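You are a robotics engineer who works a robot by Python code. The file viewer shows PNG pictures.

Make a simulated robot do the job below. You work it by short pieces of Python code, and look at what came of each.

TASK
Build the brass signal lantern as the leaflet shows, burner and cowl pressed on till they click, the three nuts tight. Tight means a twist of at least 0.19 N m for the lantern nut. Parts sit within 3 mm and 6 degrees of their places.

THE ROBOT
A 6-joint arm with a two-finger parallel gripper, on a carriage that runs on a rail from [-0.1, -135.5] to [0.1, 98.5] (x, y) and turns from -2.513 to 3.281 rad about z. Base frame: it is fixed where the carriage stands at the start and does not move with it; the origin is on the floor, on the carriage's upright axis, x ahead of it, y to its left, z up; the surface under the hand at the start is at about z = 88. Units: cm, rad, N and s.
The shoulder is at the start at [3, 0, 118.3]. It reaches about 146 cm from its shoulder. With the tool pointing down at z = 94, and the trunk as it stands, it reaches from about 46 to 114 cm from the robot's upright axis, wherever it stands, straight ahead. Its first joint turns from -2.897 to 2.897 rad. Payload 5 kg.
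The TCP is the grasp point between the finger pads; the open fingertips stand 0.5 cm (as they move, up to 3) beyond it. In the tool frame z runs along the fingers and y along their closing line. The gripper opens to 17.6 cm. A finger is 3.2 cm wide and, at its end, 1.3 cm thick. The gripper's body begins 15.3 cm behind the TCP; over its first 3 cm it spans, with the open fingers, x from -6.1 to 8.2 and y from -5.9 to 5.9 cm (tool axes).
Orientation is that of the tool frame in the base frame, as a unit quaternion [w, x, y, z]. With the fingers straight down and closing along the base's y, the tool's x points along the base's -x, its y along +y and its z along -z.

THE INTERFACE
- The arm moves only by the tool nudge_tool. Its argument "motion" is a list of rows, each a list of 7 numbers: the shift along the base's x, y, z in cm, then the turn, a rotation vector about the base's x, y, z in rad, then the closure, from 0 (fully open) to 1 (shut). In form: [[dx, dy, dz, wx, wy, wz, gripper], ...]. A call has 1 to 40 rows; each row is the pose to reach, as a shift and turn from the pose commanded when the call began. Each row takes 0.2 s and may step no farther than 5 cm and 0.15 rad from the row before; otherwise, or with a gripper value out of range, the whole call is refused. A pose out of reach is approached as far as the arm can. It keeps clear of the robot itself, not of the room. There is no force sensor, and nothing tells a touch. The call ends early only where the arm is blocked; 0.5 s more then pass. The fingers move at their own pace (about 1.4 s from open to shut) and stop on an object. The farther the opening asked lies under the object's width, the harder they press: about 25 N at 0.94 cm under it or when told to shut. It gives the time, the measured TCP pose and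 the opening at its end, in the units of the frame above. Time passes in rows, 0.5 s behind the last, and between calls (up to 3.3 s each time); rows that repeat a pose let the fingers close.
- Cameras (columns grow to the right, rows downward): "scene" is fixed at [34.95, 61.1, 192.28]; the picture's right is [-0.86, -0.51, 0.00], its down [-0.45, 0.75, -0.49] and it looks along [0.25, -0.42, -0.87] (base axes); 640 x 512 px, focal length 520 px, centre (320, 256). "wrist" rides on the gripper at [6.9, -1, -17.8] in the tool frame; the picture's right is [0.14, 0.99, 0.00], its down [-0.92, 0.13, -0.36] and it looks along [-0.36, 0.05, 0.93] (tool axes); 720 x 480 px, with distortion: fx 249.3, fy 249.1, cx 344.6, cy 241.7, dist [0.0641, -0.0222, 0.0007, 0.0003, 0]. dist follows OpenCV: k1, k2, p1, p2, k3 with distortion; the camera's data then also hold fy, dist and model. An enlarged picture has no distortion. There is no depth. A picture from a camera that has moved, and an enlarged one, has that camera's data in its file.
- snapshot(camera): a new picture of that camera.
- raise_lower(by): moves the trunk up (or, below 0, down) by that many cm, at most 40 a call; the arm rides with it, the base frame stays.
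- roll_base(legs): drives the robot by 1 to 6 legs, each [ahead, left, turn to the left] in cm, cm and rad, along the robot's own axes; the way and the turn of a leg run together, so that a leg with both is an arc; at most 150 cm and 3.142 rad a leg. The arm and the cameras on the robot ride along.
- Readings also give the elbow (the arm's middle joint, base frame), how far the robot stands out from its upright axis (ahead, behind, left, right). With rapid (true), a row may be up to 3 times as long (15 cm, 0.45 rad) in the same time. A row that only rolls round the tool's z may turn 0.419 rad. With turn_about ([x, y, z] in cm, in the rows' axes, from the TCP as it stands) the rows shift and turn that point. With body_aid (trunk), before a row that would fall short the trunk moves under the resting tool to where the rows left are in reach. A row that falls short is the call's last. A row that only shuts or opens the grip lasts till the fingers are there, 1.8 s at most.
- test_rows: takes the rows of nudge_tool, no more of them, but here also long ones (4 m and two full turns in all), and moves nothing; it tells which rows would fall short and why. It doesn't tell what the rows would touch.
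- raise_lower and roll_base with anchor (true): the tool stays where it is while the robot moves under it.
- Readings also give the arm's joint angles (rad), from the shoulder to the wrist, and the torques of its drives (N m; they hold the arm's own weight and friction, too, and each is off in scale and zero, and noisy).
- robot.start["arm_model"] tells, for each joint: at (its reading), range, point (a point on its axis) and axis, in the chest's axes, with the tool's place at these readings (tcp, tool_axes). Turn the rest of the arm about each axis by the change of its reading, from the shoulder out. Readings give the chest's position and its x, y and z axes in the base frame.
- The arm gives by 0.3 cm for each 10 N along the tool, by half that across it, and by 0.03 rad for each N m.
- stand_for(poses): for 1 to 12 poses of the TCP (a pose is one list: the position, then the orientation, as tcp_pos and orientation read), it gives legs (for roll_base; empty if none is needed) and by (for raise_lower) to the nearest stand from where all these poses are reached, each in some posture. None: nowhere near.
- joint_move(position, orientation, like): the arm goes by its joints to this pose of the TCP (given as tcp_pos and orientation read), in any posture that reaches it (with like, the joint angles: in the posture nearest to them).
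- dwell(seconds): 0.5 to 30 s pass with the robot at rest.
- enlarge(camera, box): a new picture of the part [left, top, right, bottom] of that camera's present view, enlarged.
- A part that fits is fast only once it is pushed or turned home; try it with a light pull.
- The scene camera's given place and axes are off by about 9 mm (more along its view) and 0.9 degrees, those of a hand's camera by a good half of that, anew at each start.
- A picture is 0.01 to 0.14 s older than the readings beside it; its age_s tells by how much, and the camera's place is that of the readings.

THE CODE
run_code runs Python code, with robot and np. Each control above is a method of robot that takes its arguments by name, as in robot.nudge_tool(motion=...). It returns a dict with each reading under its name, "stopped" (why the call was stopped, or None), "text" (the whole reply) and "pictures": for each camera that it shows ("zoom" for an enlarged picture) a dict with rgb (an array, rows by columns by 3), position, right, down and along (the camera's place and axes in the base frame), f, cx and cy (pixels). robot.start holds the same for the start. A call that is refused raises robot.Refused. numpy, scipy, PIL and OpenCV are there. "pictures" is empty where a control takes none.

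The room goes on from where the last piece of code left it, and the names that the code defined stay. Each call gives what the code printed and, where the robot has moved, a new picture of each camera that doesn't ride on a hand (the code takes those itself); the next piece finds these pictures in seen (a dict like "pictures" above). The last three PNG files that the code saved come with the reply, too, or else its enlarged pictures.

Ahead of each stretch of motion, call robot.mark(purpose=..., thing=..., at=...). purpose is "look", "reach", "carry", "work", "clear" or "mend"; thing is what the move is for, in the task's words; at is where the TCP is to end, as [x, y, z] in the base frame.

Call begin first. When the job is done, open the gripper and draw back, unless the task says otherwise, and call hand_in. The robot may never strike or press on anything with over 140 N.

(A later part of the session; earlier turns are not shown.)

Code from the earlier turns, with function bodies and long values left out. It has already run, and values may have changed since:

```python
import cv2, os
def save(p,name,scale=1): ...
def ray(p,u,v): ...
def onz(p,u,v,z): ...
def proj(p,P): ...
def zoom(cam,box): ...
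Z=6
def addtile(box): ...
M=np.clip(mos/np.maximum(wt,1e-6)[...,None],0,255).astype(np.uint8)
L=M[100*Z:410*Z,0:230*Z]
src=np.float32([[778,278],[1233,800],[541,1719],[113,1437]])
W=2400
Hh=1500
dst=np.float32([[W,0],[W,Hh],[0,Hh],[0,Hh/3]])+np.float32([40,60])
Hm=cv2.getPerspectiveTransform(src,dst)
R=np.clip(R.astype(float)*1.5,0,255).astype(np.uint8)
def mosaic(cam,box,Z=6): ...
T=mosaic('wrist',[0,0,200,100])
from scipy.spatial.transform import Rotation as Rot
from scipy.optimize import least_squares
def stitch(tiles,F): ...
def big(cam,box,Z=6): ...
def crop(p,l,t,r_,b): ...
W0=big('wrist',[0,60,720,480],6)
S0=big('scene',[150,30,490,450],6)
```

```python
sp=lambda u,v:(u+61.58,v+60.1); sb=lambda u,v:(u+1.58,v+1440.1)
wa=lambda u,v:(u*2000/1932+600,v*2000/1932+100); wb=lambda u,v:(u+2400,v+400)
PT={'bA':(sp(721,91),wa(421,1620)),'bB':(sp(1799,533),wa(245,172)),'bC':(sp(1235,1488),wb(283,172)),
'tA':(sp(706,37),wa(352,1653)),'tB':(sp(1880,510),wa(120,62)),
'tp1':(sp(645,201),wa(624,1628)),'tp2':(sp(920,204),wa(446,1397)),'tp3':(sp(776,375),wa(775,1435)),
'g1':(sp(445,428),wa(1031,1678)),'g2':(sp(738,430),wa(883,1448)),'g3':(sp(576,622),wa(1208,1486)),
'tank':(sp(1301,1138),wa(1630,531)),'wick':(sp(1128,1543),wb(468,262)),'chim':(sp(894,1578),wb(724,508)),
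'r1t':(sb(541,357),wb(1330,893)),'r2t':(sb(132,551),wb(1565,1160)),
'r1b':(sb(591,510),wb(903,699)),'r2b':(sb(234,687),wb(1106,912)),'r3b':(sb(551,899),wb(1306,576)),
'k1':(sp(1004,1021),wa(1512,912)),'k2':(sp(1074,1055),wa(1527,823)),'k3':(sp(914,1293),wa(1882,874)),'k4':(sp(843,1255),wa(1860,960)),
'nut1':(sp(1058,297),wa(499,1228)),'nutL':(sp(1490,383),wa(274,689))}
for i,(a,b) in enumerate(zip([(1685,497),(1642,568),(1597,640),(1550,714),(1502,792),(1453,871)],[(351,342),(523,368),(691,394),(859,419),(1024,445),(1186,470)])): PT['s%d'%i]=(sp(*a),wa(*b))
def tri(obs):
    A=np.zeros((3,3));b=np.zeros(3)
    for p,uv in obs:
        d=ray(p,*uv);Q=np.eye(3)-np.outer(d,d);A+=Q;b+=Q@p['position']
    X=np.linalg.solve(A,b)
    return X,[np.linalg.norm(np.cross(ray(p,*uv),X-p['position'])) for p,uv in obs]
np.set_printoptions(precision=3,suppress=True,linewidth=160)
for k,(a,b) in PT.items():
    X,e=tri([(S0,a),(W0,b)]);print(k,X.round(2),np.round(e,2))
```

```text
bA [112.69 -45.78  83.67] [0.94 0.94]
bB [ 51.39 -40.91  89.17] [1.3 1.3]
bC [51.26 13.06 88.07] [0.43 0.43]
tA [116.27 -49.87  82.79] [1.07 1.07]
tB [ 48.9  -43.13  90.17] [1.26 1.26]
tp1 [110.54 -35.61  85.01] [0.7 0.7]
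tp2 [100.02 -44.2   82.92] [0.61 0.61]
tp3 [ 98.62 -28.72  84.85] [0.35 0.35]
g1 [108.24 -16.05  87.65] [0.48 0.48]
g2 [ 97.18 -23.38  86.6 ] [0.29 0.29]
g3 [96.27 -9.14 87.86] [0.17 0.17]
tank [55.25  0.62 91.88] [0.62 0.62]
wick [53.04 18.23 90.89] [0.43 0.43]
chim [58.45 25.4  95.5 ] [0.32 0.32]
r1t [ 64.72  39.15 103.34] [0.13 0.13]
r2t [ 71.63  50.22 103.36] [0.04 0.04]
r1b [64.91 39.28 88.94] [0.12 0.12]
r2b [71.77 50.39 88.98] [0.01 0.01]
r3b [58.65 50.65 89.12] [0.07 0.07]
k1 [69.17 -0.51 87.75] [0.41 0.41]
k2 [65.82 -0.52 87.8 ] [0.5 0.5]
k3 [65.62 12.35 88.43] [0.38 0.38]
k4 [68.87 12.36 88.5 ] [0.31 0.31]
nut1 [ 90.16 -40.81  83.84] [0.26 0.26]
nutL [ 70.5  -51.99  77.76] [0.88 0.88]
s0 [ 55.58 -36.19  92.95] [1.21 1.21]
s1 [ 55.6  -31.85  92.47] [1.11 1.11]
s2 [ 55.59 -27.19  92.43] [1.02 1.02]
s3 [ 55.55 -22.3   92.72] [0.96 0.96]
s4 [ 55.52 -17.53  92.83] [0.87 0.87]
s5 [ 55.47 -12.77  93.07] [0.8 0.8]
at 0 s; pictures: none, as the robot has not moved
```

```python
def adj(p,d):
    q=dict(p);R_=Rot.from_rotvec(d[3:6]).as_matrix()
    q['position']=p['position']+d[:3]
    for k in['right','down','along']:q[k]=R_@p[k]
    return q
names=list(PT);X0=np.array([tri([(S0,PT[k][0]),(W0,PT[k][1])])[0] for k in names])
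groups=[['bA','bB','bC'],['tA','tB'],['tp1','tp2','tp3'],['g1','g2','g3'],['r1t','r2t'],['r1b','r2b','r3b'],['k1','k2','k3','k4'],['s%d'%i for i in range(6)]]
def res(x):
    s=adj(S0,x[:6]);w=adj(W0,x[6:12]);X=x[12:].reshape(-1,3);D=dict(zip(names,X))
    r=[((proj(s,X)-np.array([PT[k][0] for k in names]))/1.5).ravel(),((proj(w,X)-np.array([PT[k][1] for k in names]))/1.5).ravel()]
    r+=[x[:3]/0.7,x[3:6]/0.01,x[6:9]/0.35,x[9:12]/0.006]
    for g in groups:
        z=np.array([D[k][2] for k in g]);r.append((z-z.mean())/0.03)
    r+=[(D['r1t']-D['r1b'])[:2]/0.05,(D['r2t']-D['r2b'])[:2]/0.05]
    return np.concatenate(r)
sol=least_squares(res,np.r_[np.zeros(12),X0.ravel()],loss='soft_l1')
print(sol.x[:12],sol.cost)
rr=res(sol.x);n=len(names)
for i,k in enumerate(names):print(k,sol.x[12+3*i:15+3*i].round(2),(rr[2*i:2*i+2]*1.5).round(1),(rr[2*n+2*i:2*n+2*i+2]*1.5).round(1))
```

```text
[ 0.046  0.253 -0.318 -0.014  0.005 -0.017 -0.011 -0.06   0.074  0.002  0.009  0.005] 8.911944331370737
bA [106.03 -41.73  89.71] [-0.7 -0.2] [-0.1 -0.7]
bB [ 50.17 -41.6   89.7 ] [ 0.2 -0.9] [ 0.4 -0.1]
bC [50.31 12.38 89.7 ] [-2.8 -0.6] [ 0.  -1.7]
tA [109.24 -45.45  88.97] [-0.2 -0.5] [ 0.2 -0.4]
tB [ 47.72 -45.36  88.96] [-1.3 -0. ] [-0.1 -0.5]
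tp1 [104.46 -32.7   90.48] [0.2 0.8] [-0.4  0.5]
tp2 [ 93.37 -39.1   90.48] [ 0.2 -0.2] [0.2 0.1]
tp3 [ 93.39 -26.26  90.49] [-0.1  0.5] [-0.3  0.1]
g1 [103.54 -15.22  91.63] [0.  0.1] [-0.1  0.1]
g2 [ 92.42 -21.6   91.63] [0.1 0.3] [-0.2  0.2]
g3 [92.48 -8.79 91.63] [0.2 0.3] [-0.1  0.3]
tank [54.1   0.23 93.88] [0.1 0. ] [0.  0.1]
wick [52.07 17.43 92.39] [-0. -0.] [-0. -0.]
chim [57.44 24.44 96.83] [0.3 0.2] [-0.   0.3]
r1t [ 63.74  37.99 104.29] [-0.4 -0.1] [-0.  -0.1]
r2t [ 70.54  48.84 104.29] [0.9 0.8] [0.  0.6]
r1b [63.75 37.99 90.43] [-0.3 -0.6] [ 0.3 -0.8]
r2b [70.52 48.84 90.43] [-0.8 -0.6] [-0.1 -0.4]
r3b [57.73 49.3  90.43] [-0.4 -0.1] [-0.1 -0.5]
k1 [67.3  -0.79 90.62] [-0.2  0.2] [-0.2 -0.1]
k2 [64.12 -0.8  90.61] [ 1.  -0.1] [0.3 0.7]
k3 [64.15 11.57 90.61] [ 0.8 -0.4] [0.5 0.6]
k4 [67.3  11.57 90.62] [-0.6  0.8] [-0.8 -0.4]
nut1 [ 84.07 -35.44  92.1 ] [0.1 0.1] [-0.1  0.1]
nutL [ 65.58 -42.32  90.28] [-0.1 -0.1] [ 0.  -0.1]
s0 [ 54.15 -35.12  95.57] [ 0.6 -0.2] [0.2 0.3]
s1 [ 54.14 -30.59  95.57] [ 0.1 -0.3] [ 0.2 -0. ]
s2 [ 54.16 -26.11  95.57] [ 0.2 -0.3] [0.2 0. ]
s3 [ 54.16 -21.58  95.57] [0.7 0.8] [-0.2  0.6]
s4 [ 54.18 -17.06  95.57] [0.4 0. ] [0.1 0.2]
s5 [ 54.19 -12.58  95.57] [0.2 0.2] [-0.   0.2]
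at 0 s; pictures: none, as the robot has not moved
```

```python
print(robot.start['orientation'],robot.start['tcp_pos'],robot.start['joint angles'])
print(repr(W0['position']),[list(W0[k]) for k in['right','down','along']])
dS=sol.x[:6].copy();dW0=sol.x[6:12].copy()
Sa=adj(S0,dS);Wa=adj(W0,dW0)
from scipy.ndimage import map_coordinates,gaussian_filter1d
def circ(c,th):
    return np.stack([c[0]+c[3]*np.cos(th),c[1]+c[3]*np.sin(th),np.full(len(th),c[2])],1)
def view(p,P,rad,circles=(),pts=(),size=640,gain=1.3,polys=()):
    """crop about 3D point P, radius rad cm, with overlays"""
    uv=proj(p,P)[0];d=(np.array(P)-p['position'])@p['along'];h=rad*p['f']/d
    s=size/(2*h)
    A=np.array([[s,0,size/2-0.5-s*(uv[0]-0.5)],[0,s,size/2-0.5-s*(uv[1]-0.5)]])
    src=p['rgb']
    if s<0.7: src=cv2.GaussianBlur(src,(0,0),0.4/s)
    im=cv2.warpAffine(src,A,(size,size),flags=cv2.INTER_CUBIC)
    im=np.clip(im*gain,0,255).astype(np.uint8)
    f=lambda X:((proj(p,X)-uv)*s+size/2-0.5)
    for c in circles:
        for q in f(circ(c,np.linspace(0,2*np.pi,48,endpoint=False))):
            cv2.circle(im,tuple(int(round(a*16)) for a in q),16,(0,255,255),-1,cv2.LINE_AA,4)
    for X in polys:
        cv2.polylines(im,[np.round(f(X)*16).astype(np.int32)],False,(255,0,255),1,cv2.LINE_AA,4)
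    for X in pts:
        q=f(X)[0];cv2.drawMarker(im,tuple(int(round(a)) for a in q),(255,0,255),cv2.MARKER_CROSS,9,1)
    return im
def grid(ims,n,name):
    ims=list(ims)
    while len(ims)%n: ims.append(np.zeros_like(ims[0]))
    save(np.vstack([np.hstack(ims[i:i+n]) for i in range(0,len(ims),n)]),name)
def fit_pts(obs,c0,fix={}):
    """obs: list of (pic,[uv..]) ; horizontal circle"""
    def r(c):
        c=np.array(c)
        for k,v in fix.items():c[k]=v
        return np.array([np.hypot(*(onz(p,u,v,c[2])[:2]-c[:2]))-c[3] for p,L in obs for u,v in L])
    s=least_squares(r,c0);c=s.x
    for k,v in fix.items():c[k]=v
    return c.round(2),np.abs(s.fun).max().round(2)
def F(name,Ls,Lw,c0,fs=sp,fw=wa):
    print(name,*fit_pts([(Sa,[fs(*a) for a in Ls]),(Wa,[fw(*a) for a in Lw])],c0))
F('guard out',[(394,497),(779,495),(590,353)],[(835,1520),(1248,1540),(1050,1694)],[96,-15,91.6,8])
F('guard in',[(436,497),(738,493),(600,383),(580,606)],[(879,1520),(1203,1540),(1030,1409)],[96,-15,91.6,6])
F('top out',[(597,262),(966,258),(790,132)],[(401,1460),(833,1500),(650,1648)],[97,-32,90.5,8])
F('collar out',[(663,243),(898,240),(785,157)],[(465,1490),(640,1616),(735,1530)],[97,-32,92,5])
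F('gasketA out',[(984,895),(1286,900),(1135,774)],[(1112,830),(1473,830),(1290,657),(1290,1006)],[65,-13,91,6])
F('gasketA in',[(1009,893),(1260,900),(1135,794),(1135,996)],[(1142,830),(1440,830),(1290,693),(1290,976)],[65,-13,91,5])
F('base boss top',[(316,690),(597,680),(470,545),(445,829)],[(988,770),(1170,615),(1268,680),(1075,866)],[64,45,91.5,4.7],sb,wb)
F('socket top',[(359,690),(550,680),(462,591),(445,781)],[(1031,775),(1225,715),(1160,659),(1090,826)],[64,45,91.5,3.1],sb,wb)
F('chim top',[(843,1578),(944,1578),(894,1532),(894,1624)],[(663,520),(786,495),(740,450),(710,567)],[57,24,96.8,1.8],sp,wb)
F('burner top',[(1068,1550),(1187,1550),(1128,1493),(1128,1603)],[(392,270),(535,250),(475,187),(450,334)],[52,17,92.4,2],sp,wb)
F('orange top in',[(733,700),(947,700),(842,609),(842,778)],[(1099,1240),(1360,1240),(1225,1137),(1230,1345)],[80,-14,94,4])
F('redA top in',[(917,470),(1117,470),(1017,396),(1017,548)],[(680,1160),(932,1200),(790,1076),(830,1296)],[79,-27,94,4])
F('redB top in',[(177,720),(392,710),(290,630),(280,800)],[(1376,1665),(1585,1675),(1480,1595),(1475,1757)],[100,4,94,4])
F('tank top',[(1221,1150),(1375,1150),(1298,1087),(1295,1213)],[(1530,530),(1721,525),(1628,428),(1625,627)],[54,0,93,2.8])
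F('cowl cap',[(1293,540),(1391,540),(1342,505),(1342,578)],[(808,805),(725,735),(745,870)],[65,-27,97,2])
F('cowl rim',[(1465,640),(1335,742),(1225,705)],[(623,720),(800,572),(830,929),(992,760)],[65,-27,91,5.5])
for nm,uv,z in[('gasketB',[(352,1380),(680,1378),(525,1234),(505,1524)],89.35)]:
    print(nm,fit_pts([(Sa,[sp(*a) for a in uv])],[72,21,z,6],{2:z}))
print('base outer',fit_pts([(Sa,[sb(*a) for a in [(184,720),(734,690),(480,434)]])],[64,45,90,9],{2:90.2}))
```

```text
[-0.001, 0.0, 1.0, 0.0] [58.83, -5.8, 119.95] [0.106, 0.208, 0.0, 2.084, 0.0, 0.85, -0.106]
array([ 51.82,  -6.82, 137.86]) [[np.float64(-0.1391), np.float64(0.9903), np.float64(-0.0007)], [np.float64(0.923), np.float64(0.1298), np.float64(0.3623)], [np.float64(0.3589), np.float64(0.0498), np.float64(-0.932)]]
guard out [ 96.09 -15.16  91.65   8.3 ] 0.06
guard in [ 96.08 -15.15  91.72   6.49] 0.03
top out [ 96.89 -32.53  90.58   8.55] 0.1
collar out [ 96.92 -32.53  91.94   5.31] 0.06
gasketA out [65.66 -8.57 91.09  6.06] 0.01
gasketA in [65.71 -8.62 90.98  5.01] 0.07
base boss top [63.99 45.29 91.43  4.57] 0.08
socket top [64.01 45.33 91.39  3.09] 0.03
chim top [57.47 24.44 96.85  1.68] 0.01
burner top [52.08 17.46 92.08  2.1 ] 0.03
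orange top in [79.47 -8.94 94.63  4.35] 0.29
redA top in [ 79.64 -23.63  94.01   4.31] 0.08
redB top in [98.42  2.92 94.07  4.3 ] 0.21
tank top [54.14  0.22 93.05  2.85] 0.05
cowl cap [ 65.09 -24.44  96.89   2.  ] 0.11
cowl rim [ 65.15 -24.58  91.24   5.96] 0.05
gasketB (array([75.54, 21.46, 89.35,  6.1 ]), np.float64(0.01))
base outer (array([64.02, 45.31, 90.2 ,  8.96]), np.float64(0.0))
at 0 s; pictures: none, as the robot has not moved
```

```python
from scipy.spatial.transform import Slerp
R0=Rot.from_matrix(np.diag([-1.,1,-1]))
def RY(deg): return Rot.from_euler('z',deg,degrees=True)*R0
def qR(q): return Rot.from_quat([q[1],q[2],q[3],q[0]])
def Rq(R): q=R.as_quat();return [q[3],q[0],q[1],q[2]]
class C: pass
C.p=np.array(robot.start['tcp_pos'],float);C.R=R0;C.g=0.0;C.last=robot.start
LOG=[]
def yaw_of(R):
    m=(R*R0.inv()).as_matrix();return np.degrees(np.arctan2(m[1,0],m[0,0]))
def plan(wps,acc=1.6,wmax=0.135):
    """wps: dicts p,R(or yaw),g,v(cm/row on the way to it),r(blend radius at it). returns list of (p,R,g)"""
    P=[C.p.copy()];RR=[C.R];G=[C.g];V=[];B=[0]
    for w in wps:
        P.append(np.array(w.get('p',P[-1]),float))
        RR.append(w['R'] if 'R' in w else RY(w['yaw']) if 'yaw' in w else RR[-1])
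        G.append(w.get('g',G[-1]));V.append(w.get('v',4.6));B.append(w.get('r',4))
    n=len(wps)
    rv=[(RR[i+1]*RR[i].inv()).as_rotvec() for i in range(n)]
    Ln=[max(np.linalg.norm(P[i+1]-P[i]),np.linalg.norm(rv[i])*8,1e-3) for i in range(n)]
    def at(u):
        i=min(int(u),n-1);t=u-i
        return P[i]+(P[i+1]-P[i])*t,Rot.from_rotvec(rv[i]*t)*RR[i],G[i]+(G[i+1]-G[i])*t
    a=[0]*(n+1);b=[0]*(n+1)
    for i in range(1,n):
        a[i]=min(B[i]/Ln[i-1],0.5 if i>1 else 0.9);b[i]=min(B[i]/Ln[i],0.5 if i<n-1 else 0.9)
    U=np.concatenate([np.linspace(i,i+1,max(20,int(Ln[i]*8)),endpoint=False) for i in range(n)]+[[n]])
    ps=[];Rs=[];gs=[];vs=[]
    for u in U:
        p,R,g=at(u);i=int(round(u))
        if 0<i<n and i-a[i]<u<i+b[i] and a[i]>0:
            t=0.5*(u-(i-a[i]))/a[i] if u<i else 0.5+0.5*(u-i)/b[i]
            p0,Ra,_=at(i-a[i]);p2,Rb,_=at(i+b[i])
            p=(1-t)**2*p0+2*t*(1-t)*P[i]+t*t*p2
            R=Rot.from_rotvec((1-t)**2*(Ra*RR[i].inv()).as_rotvec()+t*t*(Rb*RR[i].inv()).as_rotvec())*RR[i]
        ps.append(p);Rs.append(R);gs.append(g);vs.append(V[min(int(u),n-1)])
    ps=np.array(ps);Rs=Rot.concatenate(Rs);gs=np.array(gs)
    dp=np.linalg.norm(np.diff(ps,axis=0),axis=1);dr=(Rs[1:]*Rs[:-1].inv()).magnitude()
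    ds=np.maximum(np.maximum(dp,dr*4.6/wmax),1e-5)
    v=np.array(vs,float);v[0]=v[-1]=0
    # slow in bends
    tg=np.diff(ps,axis=0)/ds[:,None];kap=np.linalg.norm(np.diff(tg,axis=0),axis=1)/ds[1:]
    v[1:-1]=np.minimum(v[1:-1],np.maximum(np.sqrt(1.5*acc/np.maximum(kap,1e-6)),0.4))
    for i in range(1,len(v)): v[i]=min(v[i],np.sqrt(v[i-1]**2+2*acc*ds[i-1]))
    for i in range(len(v)-2,-1,-1): v[i]=min(v[i],np.sqrt(v[i+1]**2+2*acc*ds[i]))
    t=np.r_[0,np.cumsum(2*ds/(v[1:]+v[:-1]))]
    N=max(1,int(np.ceil(t[-1])));ts=np.linspace(0,t[-1],N+1)[1:]
    sl=Slerp(t,Rs)
    return [(np.array([np.interp(x,t,ps[:,k]) for k in range(3)]),sl(min(x,t[-1])),float(np.interp(x,t,gs))) for x in ts]
def torows(seq):
    rows=[];prev=np.zeros(3)
    for p,R,g in seq:
        w=(R*C.R.inv()).as_rotvec();m=np.linalg.norm(w)
        if m>1e-9:
            w2=w*(1-2*np.pi/m)
            if np.linalg.norm(w2-prev)<np.linalg.norm(w-prev):w=w2
        prev=w;rows.append([float(x) for x in(*(p-C.p),*w,np.clip(g,0,1))])
    return rows
def report(r):
    C.last=r;e=np.array(r['tcp_pos'])-C.p;er=(qR(r['orientation'])*C.R.inv()).as_rotvec()
    LOG.append(dict(p=C.p.copy(),R=C.R,g=C.g,r={k:v for k,v in r.items() if k!='pictures'}))
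    print('t',r['clock'],'cmd',C.p.round(2),'yaw %.1f'%yaw_of(C.R),'g %.3f'%C.g,'| err',e.round(2),er.round(3),'open',r['opening'],'stopped',r['stopped'])
    print('   q',r['joint angles'],'tau',r['joint torques'],'chest',r['chest position'])
def run(seq,quiet=False):
    while seq:
        part,seq=seq[:40],seq[40:]
        r=robot.nudge_tool(motion=torows(part))
        C.p,C.R,C.g=part[-1][0].copy(),part[-1][1],part[-1][2]
        if r['stopped']:
            print(r['text']);report(r);raise RuntimeError('stopped')
    if quiet: C.last=r
    else: report(r)
    return r
def go(*wps,**k): return run(plan(list(wps),**k))
def grip(g): return run([(C.p.copy(),C.R,g)])
def mark(purpose,thing,at): robot.mark(purpose=purpose,thing=thing,at=[float(round(x,2)) for x in at])
SH={}
def shot(name,box=[0,0,720,480],Z=6):
    p=big('wrist',box,Z);p['tcp']=np.array(C.last['tcp_pos']);p['q']=C.last['orientation'];p['open']=C.last['opening'];p['cmd']=(C.p.copy(),C.R,C.g);p['j']=C.last['joint angles']
    SH[name]=p;return p
W0.update(tcp=np.array(robot.start['tcp_pos']),q=robot.start['orientation'],open=17.57,cmd=(C.p.copy(),C.R,0.),j=robot.start['joint angles']);SH['w0']=W0
seq=plan([dict(p=[54.14,0.22,102],yaw=28,g=0.45)])
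print(len(seq));print(robot.test_rows(motion=torows(seq))['text'])
mark('reach','tank',[54.14,0.22,102])
r=run(seq);print(r.keys(), r['pictures'].keys())
W1=shot('w1');S1=big('scene',[150,30,490,450],6)
save(W1,'w1.png',0.4)
```

```text
8
every row is in reach
t 2.0 cmd [ 54.14   0.22 102.  ] yaw 28.0 g 0.450 | err [ 0.24 -0.02 -0.02] [-0.004 -0.001  0.002] open 9.62 stopped None
   q [-0.005, 0.386, 0.0, 2.354, -0.007, 0.4, -0.48] tau [1.86, -43.69, 1.16, -11.6, 0.35, 0.52, 0.46] chest [-0.1, 0.1, 118.4]
dict_keys(['stopped', 'text', 'clock', 'tcp_pos', 'orientation', 'opening', 'joint angles', 'joint torques', 'elbow', "joints allow a turn about the tool's z of", 'trunk travel left (down, up)', 'robot x, y, heading', 'stands out', 'chest position', 'chest axes', 'pictures']) dict_keys([])
at 2 s; pictures: scene, w1.png
```

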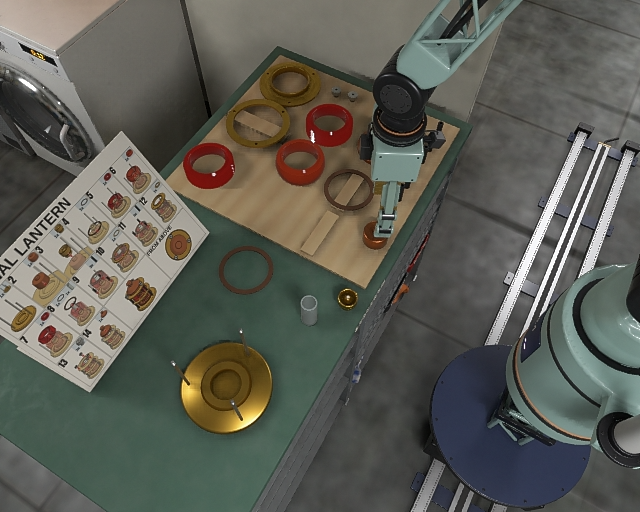

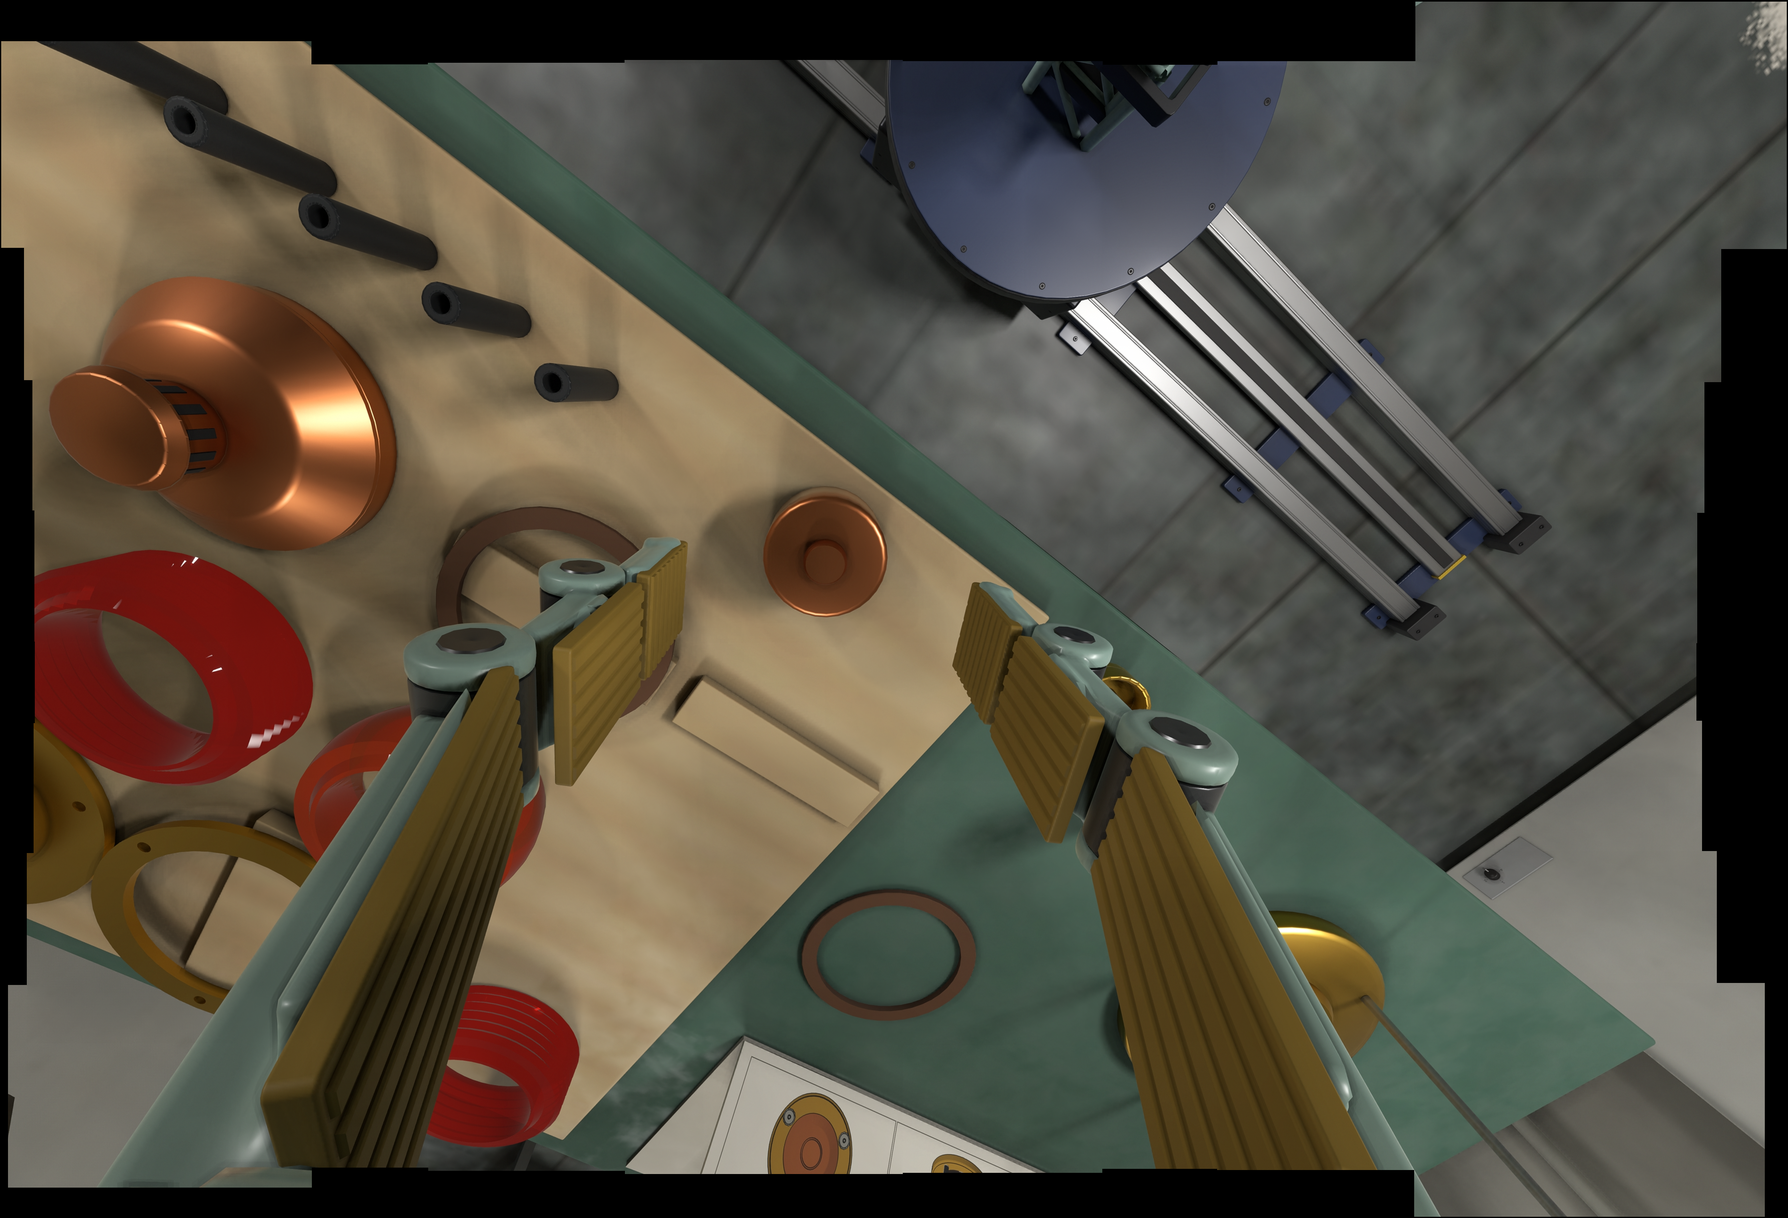

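```python
AM=robot.start['arm_model']
def FK(q,chest=(0,0,118.4)):
    R=np.eye(3);t=np.zeros(3)
    for i in range(7):
        ax=np.array(AM['axis'][i]);
        if not ax.any():continue
        Ri=Rot.from_rotvec(ax/np.linalg.norm(ax)*(q[i]-AM['at'][i])).as_matrix();pt=np.array(AM['point'][i])
        t=t+R@(pt-Ri@pt);R=R@Ri
    return R@np.array(AM['tcp'])+t+np.array(chest),Rot.from_matrix(R@np.array(AM['tool_axes']).T)
def camR(p): return np.stack([p['right'],p['down'],p['along']],1)
for p in(W0,W1):
    f,Rf=FK(p['j']);Rt=qR(p['q'])
    print('FK',f,'read',p['tcp'],'cmd',p['cmd'][0],'cam in tool',Rt.inv().apply(p['position']-p['tcp']),(Rf*Rt.inv()).as_rotvec())
    print(Rt.inv().as_matrix()@camR(p))
for i in range(3):
    r=robot.snapshot(camera='wrist');print(r['text'],r['pictures']['wrist']['position'],[k for k in r])
print(C.last['text'])
```

```text
FK [ 58.782  -5.938 120.056] read [ 58.83  -5.8  119.95] cmd [ 58.83  -5.8  119.95] cam in tool [  7.046  -1.02  -17.896] [-0.    -0.002 -0.   ]
[[ 0.139 -0.922 -0.361]
 [ 0.99   0.13   0.05 ]
 [ 0.001 -0.364  0.931]]
FK [ 54.204   0.164 102.054] read [ 54.38   0.2  101.98] cmd [ 54.14   0.22 102.  ] cam in tool [  7.168  -0.782 -17.73 ] [ 0.001 -0.001  0.   ]
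[[ 0.141 -0.922 -0.36 ]
 [ 0.99   0.131  0.05 ]
 [ 0.001 -0.364  0.931]]
taken [ 48.41  -3.8  119.72] ['stopped', 'text', 'taken', 'pictures']
taken [ 48.41  -3.8  119.72] ['stopped', 'text', 'taken', 'pictures']
taken [ 48.41  -3.8  119.72] ['stopped', 'text', 'taken', 'pictures']
clock: 2.0
tcp_pos: [54.38, 0.2, 101.98]
orientation: [0.0, -0.243, 0.97, -0.002]
opening: 9.62
joint angles: [-0.005, 0.386, 0.0, 2.354, -0.007, 0.4, -0.48]
joint torques: [1.86, -43.69, 1.16, -11.6, 0.35, 0.52, 0.46]
elbow: [31.8, 0.16, 176.63]
joints allow a turn about the tool's z of: [3.491, -2.443]
trunk travel left (down, up): [-15.0, 20.0]
robot x, y, heading: [0.11, -0.1, 0.001]
stands out: [60.5, 24.7, 121.5, 158.5]
chest position: [-0.1, 0.1, 118.4]
chest axes: [[1.0, 0.0, -0.0001], [0.0, 1.0, -0.0002], [0.0001, 0.0002, 1.0]]
at 2 s; pictures: none, as the robot has not moved
```

```python
def px(p,u,v,h=100,s=3,gain=1.5,marks=()):
    u0,v0=int(u-h),int(v-h)
    im=np.zeros((2*h,2*h,3),np.uint8);H,W=p['rgb'].shape[:2]
    a=p['rgb'][max(v0,0):v0+2*h,max(u0,0):u0+2*h];im[max(-v0,0):max(-v0,0)+a.shape[0],max(-u0,0):max(-u0,0)+a.shape[1]]=a
    im=cv2.resize(np.clip(im*gain,0,255).astype(np.uint8),None,fx=s,fy=s,interpolation=cv2.INTER_CUBIC)
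    cv2.putText(im,'%d,%d x%g'%(u0,v0,s),(4,16),0,0.55,(255,255,255),1)
    return im
grid([px(W0,1300,1010,160,2.5),px(W0,2740,1200,160,2.5),px(W1,1690,1440,160,2.5),px(W1,2430,1560,160,2.5)],2,'a.png')
```

```text
at 2 s; pictures: a.png
```

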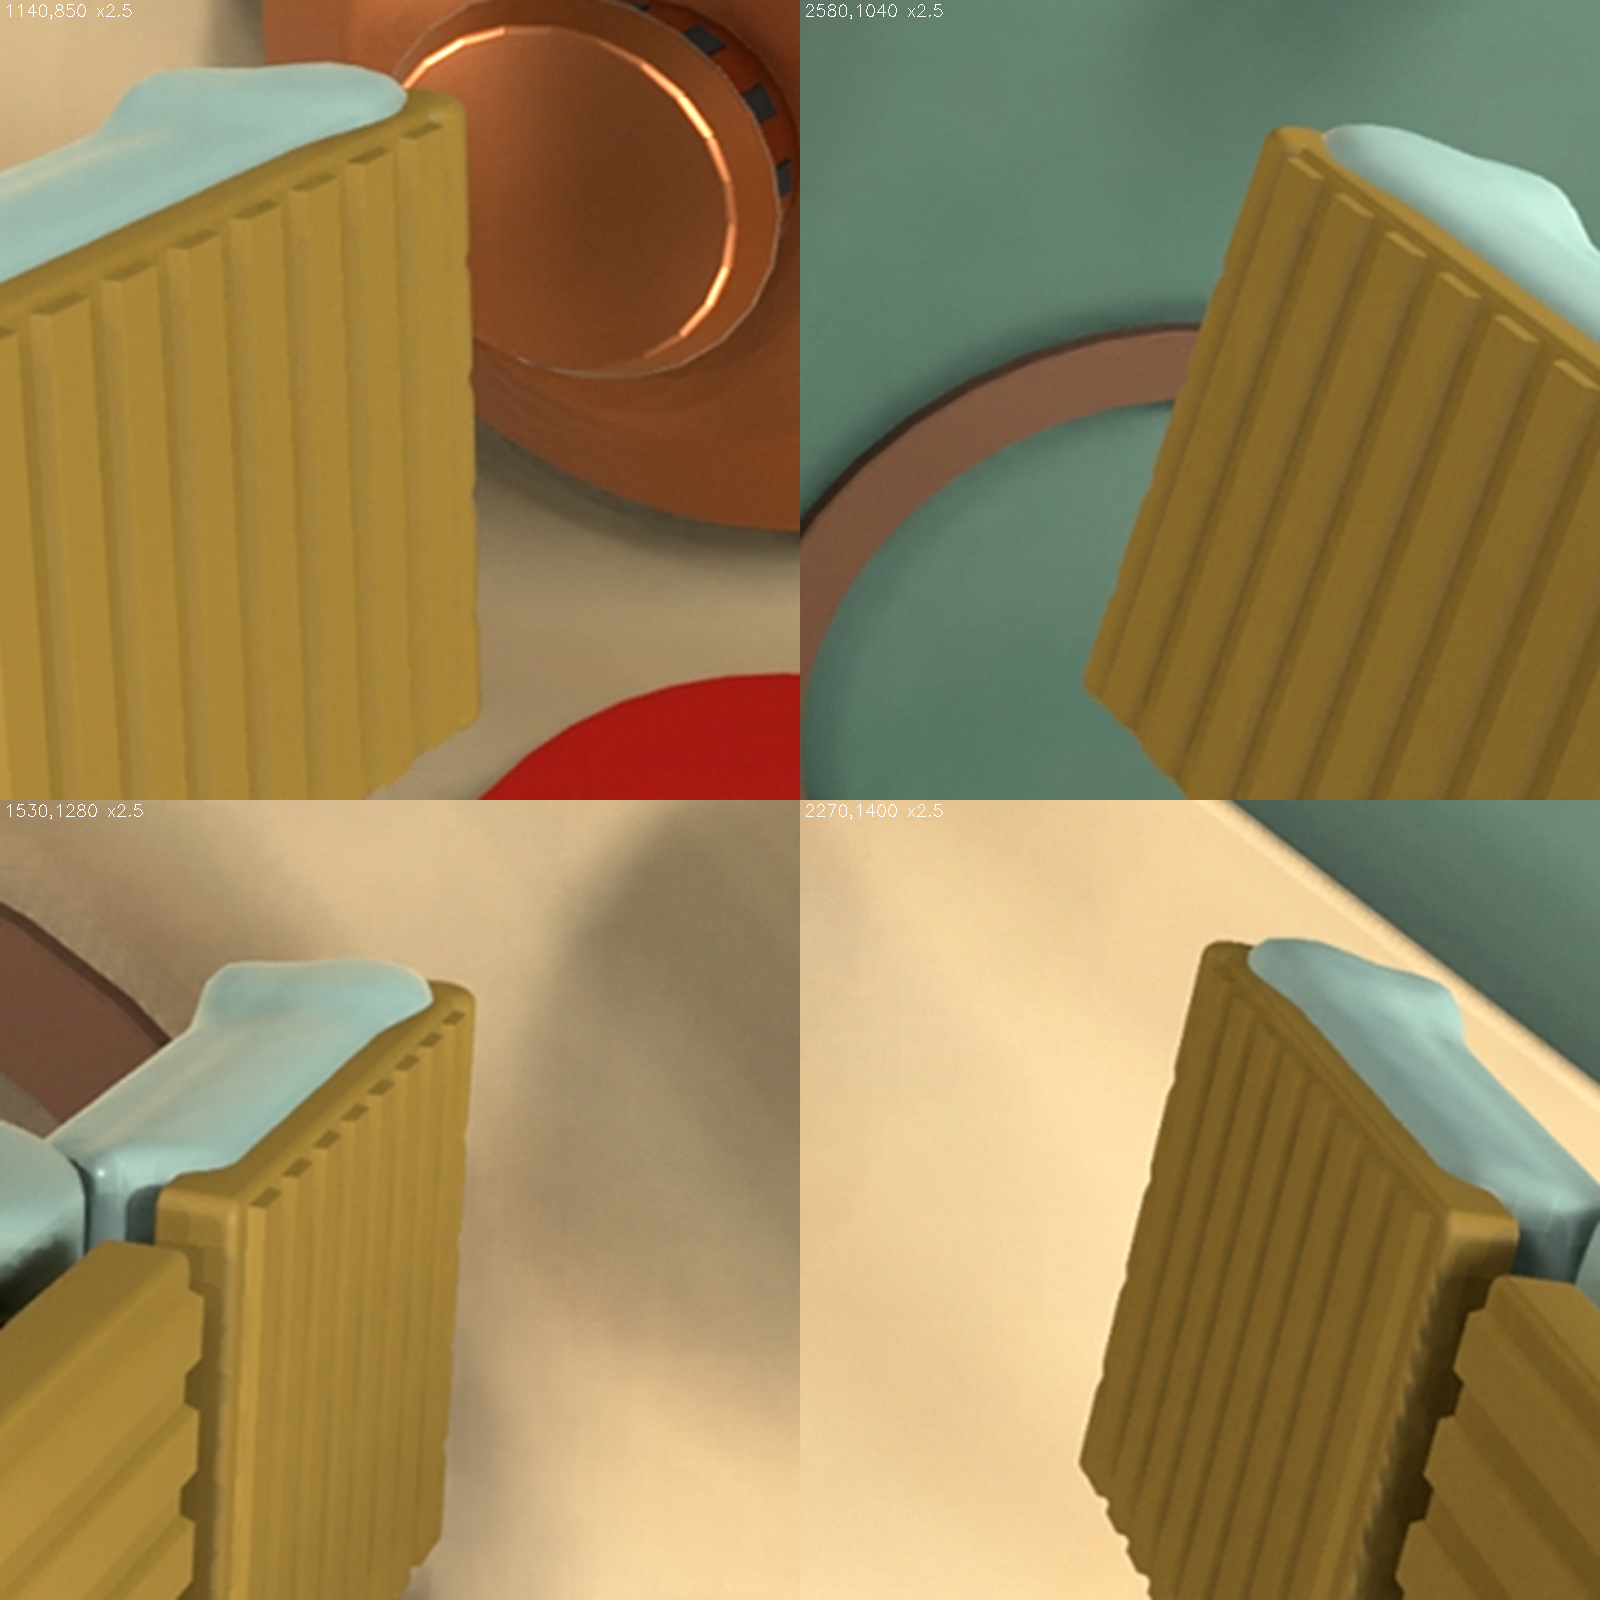

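```python
HE_R0=Rot.from_matrix(np.mean([qR(p['q']).inv().as_matrix()@camR(p) for p in(W0,W1)],0));HE_p0=np.array([6.9,-1,-17.8])
SC0=dict(position=S0['position'].copy(),R=Rot.from_matrix(camR(S0)))
def prior_pose(p):
    f,Rf=FK(p['j'],(0,0,p.get('chestz',118.4)));Rc=Rot.from_matrix(camR(p))*HE_R0.inv()
    pc=np.array(p.get('pos0',p['position']))-Rc.apply(HE_p0)
    return (f+p['tcp']+pc)/3,Rot.concatenate([Rf,Rc,qR(p['q'])]).mean()
def reg(name):
    p=SH[name];p['pos0']=p['position'].copy();p['prior']=prior_pose(p);PAR['T:'+name]=np.zeros(6)
def setcam(p,pos,R):
    m=R.as_matrix();p['position']=pos;p['right'],p['down'],p['along']=m[:,0],m[:,1],m[:,2];return p
def toolpose(name,par=None):
    par=par or PAR;d=par['T:'+name];pp,Rp=SH[name]['prior'];return pp+d[:3],Rot.from_rotvec(d[3:])*Rp
def he(par=None):
    par=par or PAR;return HE_p0+par['he'][:3],Rot.from_rotvec(par['he'][3:])*HE_R0
def cam(name,par=None):
    par=par or PAR;p=dict(SH[name])
    if name[0]=='S': return setcam(p,SC0['position']+par['sc'][:3],Rot.from_rotvec(par['sc'][3:])*SC0['R'])
    t,R=toolpose(name,par);hp,hR=he(par);return setcam(p,t+R.apply(hp),R*hR)
def tcam(name,par=None):
    return setcam(dict(SH[name]),*he(par))
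PAR={'sc':dS.copy(),'he':np.zeros(6),'pad':np.array([1.55,0.05])}
SH['S0']=S0;SH['S1']=S1
reg('w0');reg('w1')
OBS=[] # (shot,point,uv,sigma)
for i,k in enumerate(names):
    PAR['P:'+k]=sol.x[12+3*i:15+3*i].copy()
    OBS+=[('S0',k,PT[k][0],1.5),('w0',k,PT[k][1],1.5)]
for k,uv in dict(s2=(185,122),s3=(317,216),s4=(441,302),s5=(553,382),tank=(825,564),k2=(704,678),k1=(672,721),k3=(879,790),k4=(847,828),tp3=(79,806),g2=(144,847),g1=(200,1000),r2b=(1364,999)).items():
    OBS.append(('w1',k,((uv[0]+.5)*2.5,(uv[1]+.5)*2.5),4))
FING=[('w0',1,-1,(1326.4,890)),('w0',-1,-1,(1332.4,1136)),('w0',1,1,(2769.6,1092)),('w0',-1,1,(2693.6,1314)),
('w1',1,-1,(1719.6,1356)),('w1',-1,-1,(1706.4,1576)),('w1',1,1,(2432,1459.2)),('w1',-1,1,(2381.6,1666))]
PAR['tip:w0']=np.array([0.5]);PAR['tip:w1']=np.array([2.3])
EDG={} # (shot,circle)->(uv array, sigma px)
CIR={} # circle name -> (centre key, z/r key, frame)
def getc(k,par=None):
    par=par or PAR;a,b=CIR[k][:2];return np.r_[par[a][:2],par[b]]
EXTRA=[]
def rays(p,uv):
    uv=np.atleast_2d(uv);return ((uv[:,0]-p['cx'])/p['f'])[:,None]*p['right']+((uv[:,1]-p['cy'])/p['f'])[:,None]*p['down']+p['along']
def cres(p,c,uv):
    d=rays(p,uv);X=p['position']+d*((c[2]-p['position'][2])/d[:,2])[:,None]
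    th=np.arctan2(X[:,1]-c[1],X[:,0]-c[0]);a=proj(p,circ(c,th));t=proj(p,circ(c,th+1e-3))-a;t/=np.linalg.norm(t,axis=1)[:,None]
    e=uv-a;return e[:,0]*t[:,1]-e[:,1]*t[:,0]
def blocks():
    B=[]
    def dep(s):return ['sc'] if s[0]=='S' else ['he','T:'+s]
    B.append((['sc'],lambda P,c:P['sc']/np.r_[[0.7]*3,[0.01]*3],0))
    B.append((['he'],lambda P,c:P['he']/np.r_[[0.35]*3,[0.006]*3],0))
    for k in PAR:
        if k[:2]=='T:':B.append(([k],lambda P,c,k=k:P[k]/np.r_[[0.06]*3,[0.001]*3],0))
    for s,k,uv,sg in OBS:B.append((dep(s)+['P:'+k],lambda P,c,s=s,k=k,uv=uv,sg=sg:(proj(c(s),P['P:'+k])[0]-uv)/sg,1))
    for s,a,b,uv in FING:
        B.append((['he','pad','tip:'+s],lambda P,c,s=s,a=a,b=b,uv=uv:(proj(tcam(s,P),[a*P['pad'][0],b*(SH[s]['open']/2+P['pad'][1]),P['tip:'+s][0]])[0]-uv)/2.5,1))
    B.append((['pad'],lambda P,c:(P['pad']-[1.55,0.05])/[0.1,0.05],0))
    B.append((['tip:w0'],lambda P,c:(P['tip:w0']-0.47)/0.1,0))
    for g in groups:
        B.append((['P:'+k for k in g],lambda P,c,g=g:(lambda z:(z-z.mean())/0.02)(np.array([P['P:'+k][2] for k in g])),0))
    for a in'12':B.append((['P:r%st'%a,'P:r%sb'%a],lambda P,c,a=a:(P['P:r%st'%a]-P['P:r%sb'%a])[:2]/0.04,0))
    for (s,k),(uv,sg) in EDG.items():
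        B.append((dep(s)+list(CIR[k][:2]),lambda P,c,s=s,k=k,uv=uv,sg=sg:cres(c(s),getc(k,P),uv)/sg,1))
    return B+EXTRA
def solve(free=None,it=8,verbose=True):
    B=blocks()
    used=set(k for b in B for k in b[0])
    keys=[k for k in PAR if k in used and(free is None or free(k))];off={};n=0
    for k in keys:off[k]=n;n+=len(PAR[k])
    B=[b for b in B if any(k in off for k in b[0])]
    for _ in range(it):
        H=np.eye(n)*1e-4;g=np.zeros(n);cost=0;cache={}
        def c0(s):
            if s not in cache:cache[s]=cam(s)
            return cache[s]
        pc={}
        for dp,fn,rob in B:
            r=np.atleast_1d(fn(PAR,c0));w=1/(1+(r/2)**2) if rob else np.ones(len(r));cost+=(w*r*r).sum()
            J=[];idx=[]
            for k in dict.fromkeys(dp):
                if k not in off:continue
                for j in range(len(PAR[k])):
                    old=PAR[k][j];h=1e-5;PAR[k][j]=old+h
                    if k in('sc','he') or k[:2]=='T:':
                        def c1(s,k=k,j=j):
                            if (s,k,j) not in pc:pc[s,k,j]=cam(s)
                            return pc[s,k,j]
                    else:c1=c0
                    J.append((np.atleast_1d(fn(PAR,c1))-r)/h);PAR[k][j]=old;idx.append(off[k]+j)
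            J=np.array(J).T;H[np.ix_(idx,idx)]+=J.T@(w[:,None]*J);g[idx]+=J.T@(w*r)
        dx=-np.linalg.solve(H,g)
        for k in keys:PAR[k]=PAR[k]+dx[off[k]:off[k]+len(PAR[k])]
        if np.abs(dx).max()<1e-3:break
    sd=np.sqrt(np.diag(np.linalg.inv(H)));global SD;SD={k:sd[off[k]:off[k]+len(PAR[k])] for k in keys}
    if verbose:print('cost',round(cost,1),'n',n)
def show(*pre):
    for k in PAR:
        if any(k.startswith(a) for a in pre):print(k,PAR[k].round(4),SD.get(k,np.zeros(1)).round(3))
solve(it=20);show('sc','he','pad','T:','tip','P:b','P:tA','P:tank','P:r','P:k1')
```

```text
cost 45.8 n 121
sc [-0.126  0.565 -0.829 -0.012  0.003 -0.014] [0.238 0.332 0.359 0.002 0.002 0.002]
he [-0.021  0.02   0.806 -0.003  0.007 -0.006] [0.051 0.047 0.122 0.002 0.002 0.002]
pad [1.587 0.059] [0.015 0.035]
T:w0 [ 0.059 -0.009 -0.004 -0.    -0.     0.   ] [0.048 0.049 0.056 0.001 0.001 0.001]
T:w1 [-0.058  0.004  0.01   0.     0.    -0.   ] [0.048 0.049 0.056 0.001 0.001 0.001]
P:bA [106.721 -41.768  88.552] [0.327 0.239 0.253]
P:bB [ 50.496 -41.648  88.55 ] [0.107 0.196 0.253]
P:bC [50.525 12.573 88.55 ] [0.087 0.11  0.252]
P:tA [109.961 -45.503  87.807] [0.365 0.271 0.31 ]
P:tank [54.368  0.357 92.764] [0.078 0.07  0.241]
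P:r1t [ 63.962  38.339 103.263] [0.121 0.21  0.193]
P:r2t [ 70.779  49.279 103.267] [0.153 0.265 0.195]
P:r1b [63.979 38.347 89.331] [0.125 0.212 0.245]
P:r2b [70.772 49.288 89.334] [0.157 0.267 0.245]
P:r3b [57.914 49.721 89.332] [0.13  0.265 0.245]
P:k1 [67.642 -0.631 89.474] [0.119 0.079 0.234]
tip:w0 [0.387] [0.096]
tip:w1 [2.578] [0.118]
at 2 s; pictures: none, as the robot has not moved
```

```python
def G(o): return float(np.clip(1-o/17.6,0,1))
mark('reach','tank',[54.33,0.36,93.1])
go(dict(p=[54.33,0.36,93.1],g=G(7.4),v=3))
grip(G(4.5))
W2=shot('w2');reg('w2')
save(W2,'a.png',0.4)
```

```text
t 4.0 cmd [54.33  0.36 93.1 ] yaw 28.0 g 0.580 | err [ 0.07 -0.34 -0.12] [ 0.002 -0.001  0.002] open 7.39 stopped None
   q [-0.002, 0.545, 0.0, 2.396, 0.01, 0.199, -0.497] tau [0.36, -48.69, 1.15, -8.0, 0.18, 0.42, 0.37] chest [-0.12, 0.08, 118.4]
t 4.7 cmd [54.33  0.36 93.1 ] yaw 28.0 g 0.744 | err [ 0.07 -0.35 -0.12] [ 0.    -0.002  0.002] open 5.73 stopped None
   q [-0.002, 0.545, 0.0, 2.396, 0.009, 0.199, -0.496] tau [0.18, -48.71, 1.4, -7.53, 0.26, 0.25, 0.48] chest [-0.11, 0.08, 118.4]
at 5 s; pictures: scene, a.png
```

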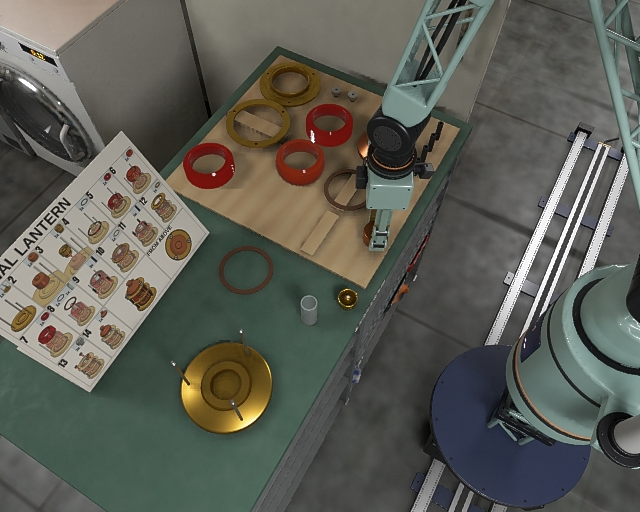

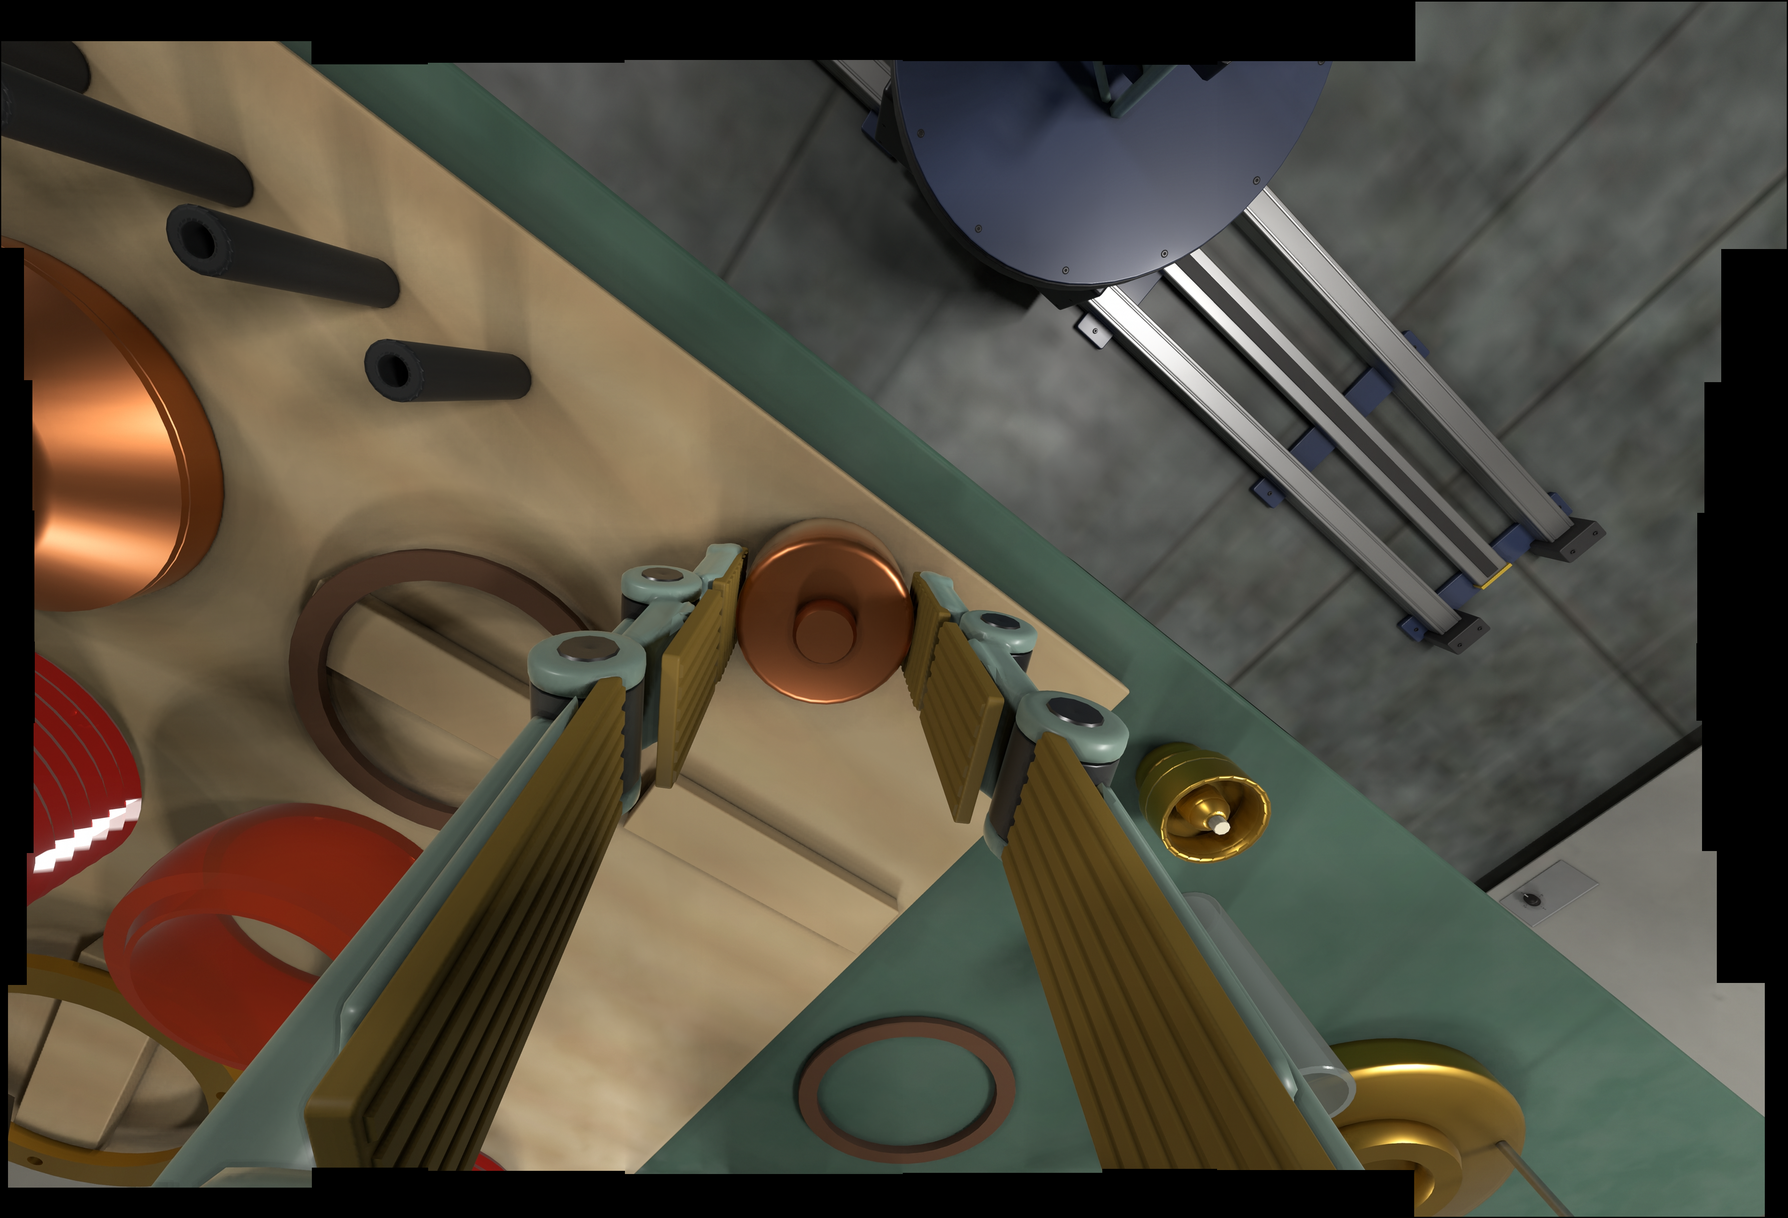

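```python
mark('carry','tank',[64.22,45.79,97.5])
go(dict(p=[54.33,0.36,104],r=6),dict(p=[61,30,112],r=10),dict(p=[64.22,45.79,112],r=4),dict(p=[64.22,45.79,97.5],v=3.5))
W3=shot('w3');reg('w3')
save(W3,'a.png',0.4)
for n in['w0','w1','w2','w3']:
    p=SH[n];Rc=Rot.from_matrix(camR(p))*HE_R0.inv();c=p['cmd'][0]
    print(n,'FK',FK(p['j'])[0]-c,'read',p['tcp']-c,'cam',p['pos0']-Rc.apply(HE_p0)-c)
```

```text
t 9.3 cmd [64.22 45.79 97.5 ] yaw 28.0 g 0.744 | err [-0.13 -0.12  0.04] [ 0.002 -0.001  0.002] open 5.73 stopped None
   q [-0.641, 0.682, 0.0, 1.82, 0.002, 0.637, 0.15] tau [0.66, -65.71, 1.79, -16.15, 0.2, 0.52, 0.59] chest [-0.09, 0.08, 118.4]
w0 FK [-0.048 -0.138  0.106] read [0. 0. 0.] cam [-0.14  -0.024  0.098]
w1 FK [ 0.064 -0.056  0.054] read [ 0.24 -0.02 -0.02] cam [-0.106  0.047 -0.092]
w2 FK [ 0.028 -0.198  0.022] read [ 0.07 -0.35 -0.12] cam [-0.142 -0.276  0.063]
w3 FK [-0.158 -0.188  0.144] read [-0.13 -0.12  0.04] cam [-0.261 -0.265  0.042]
at 9 s; pictures: scene, a.png
```

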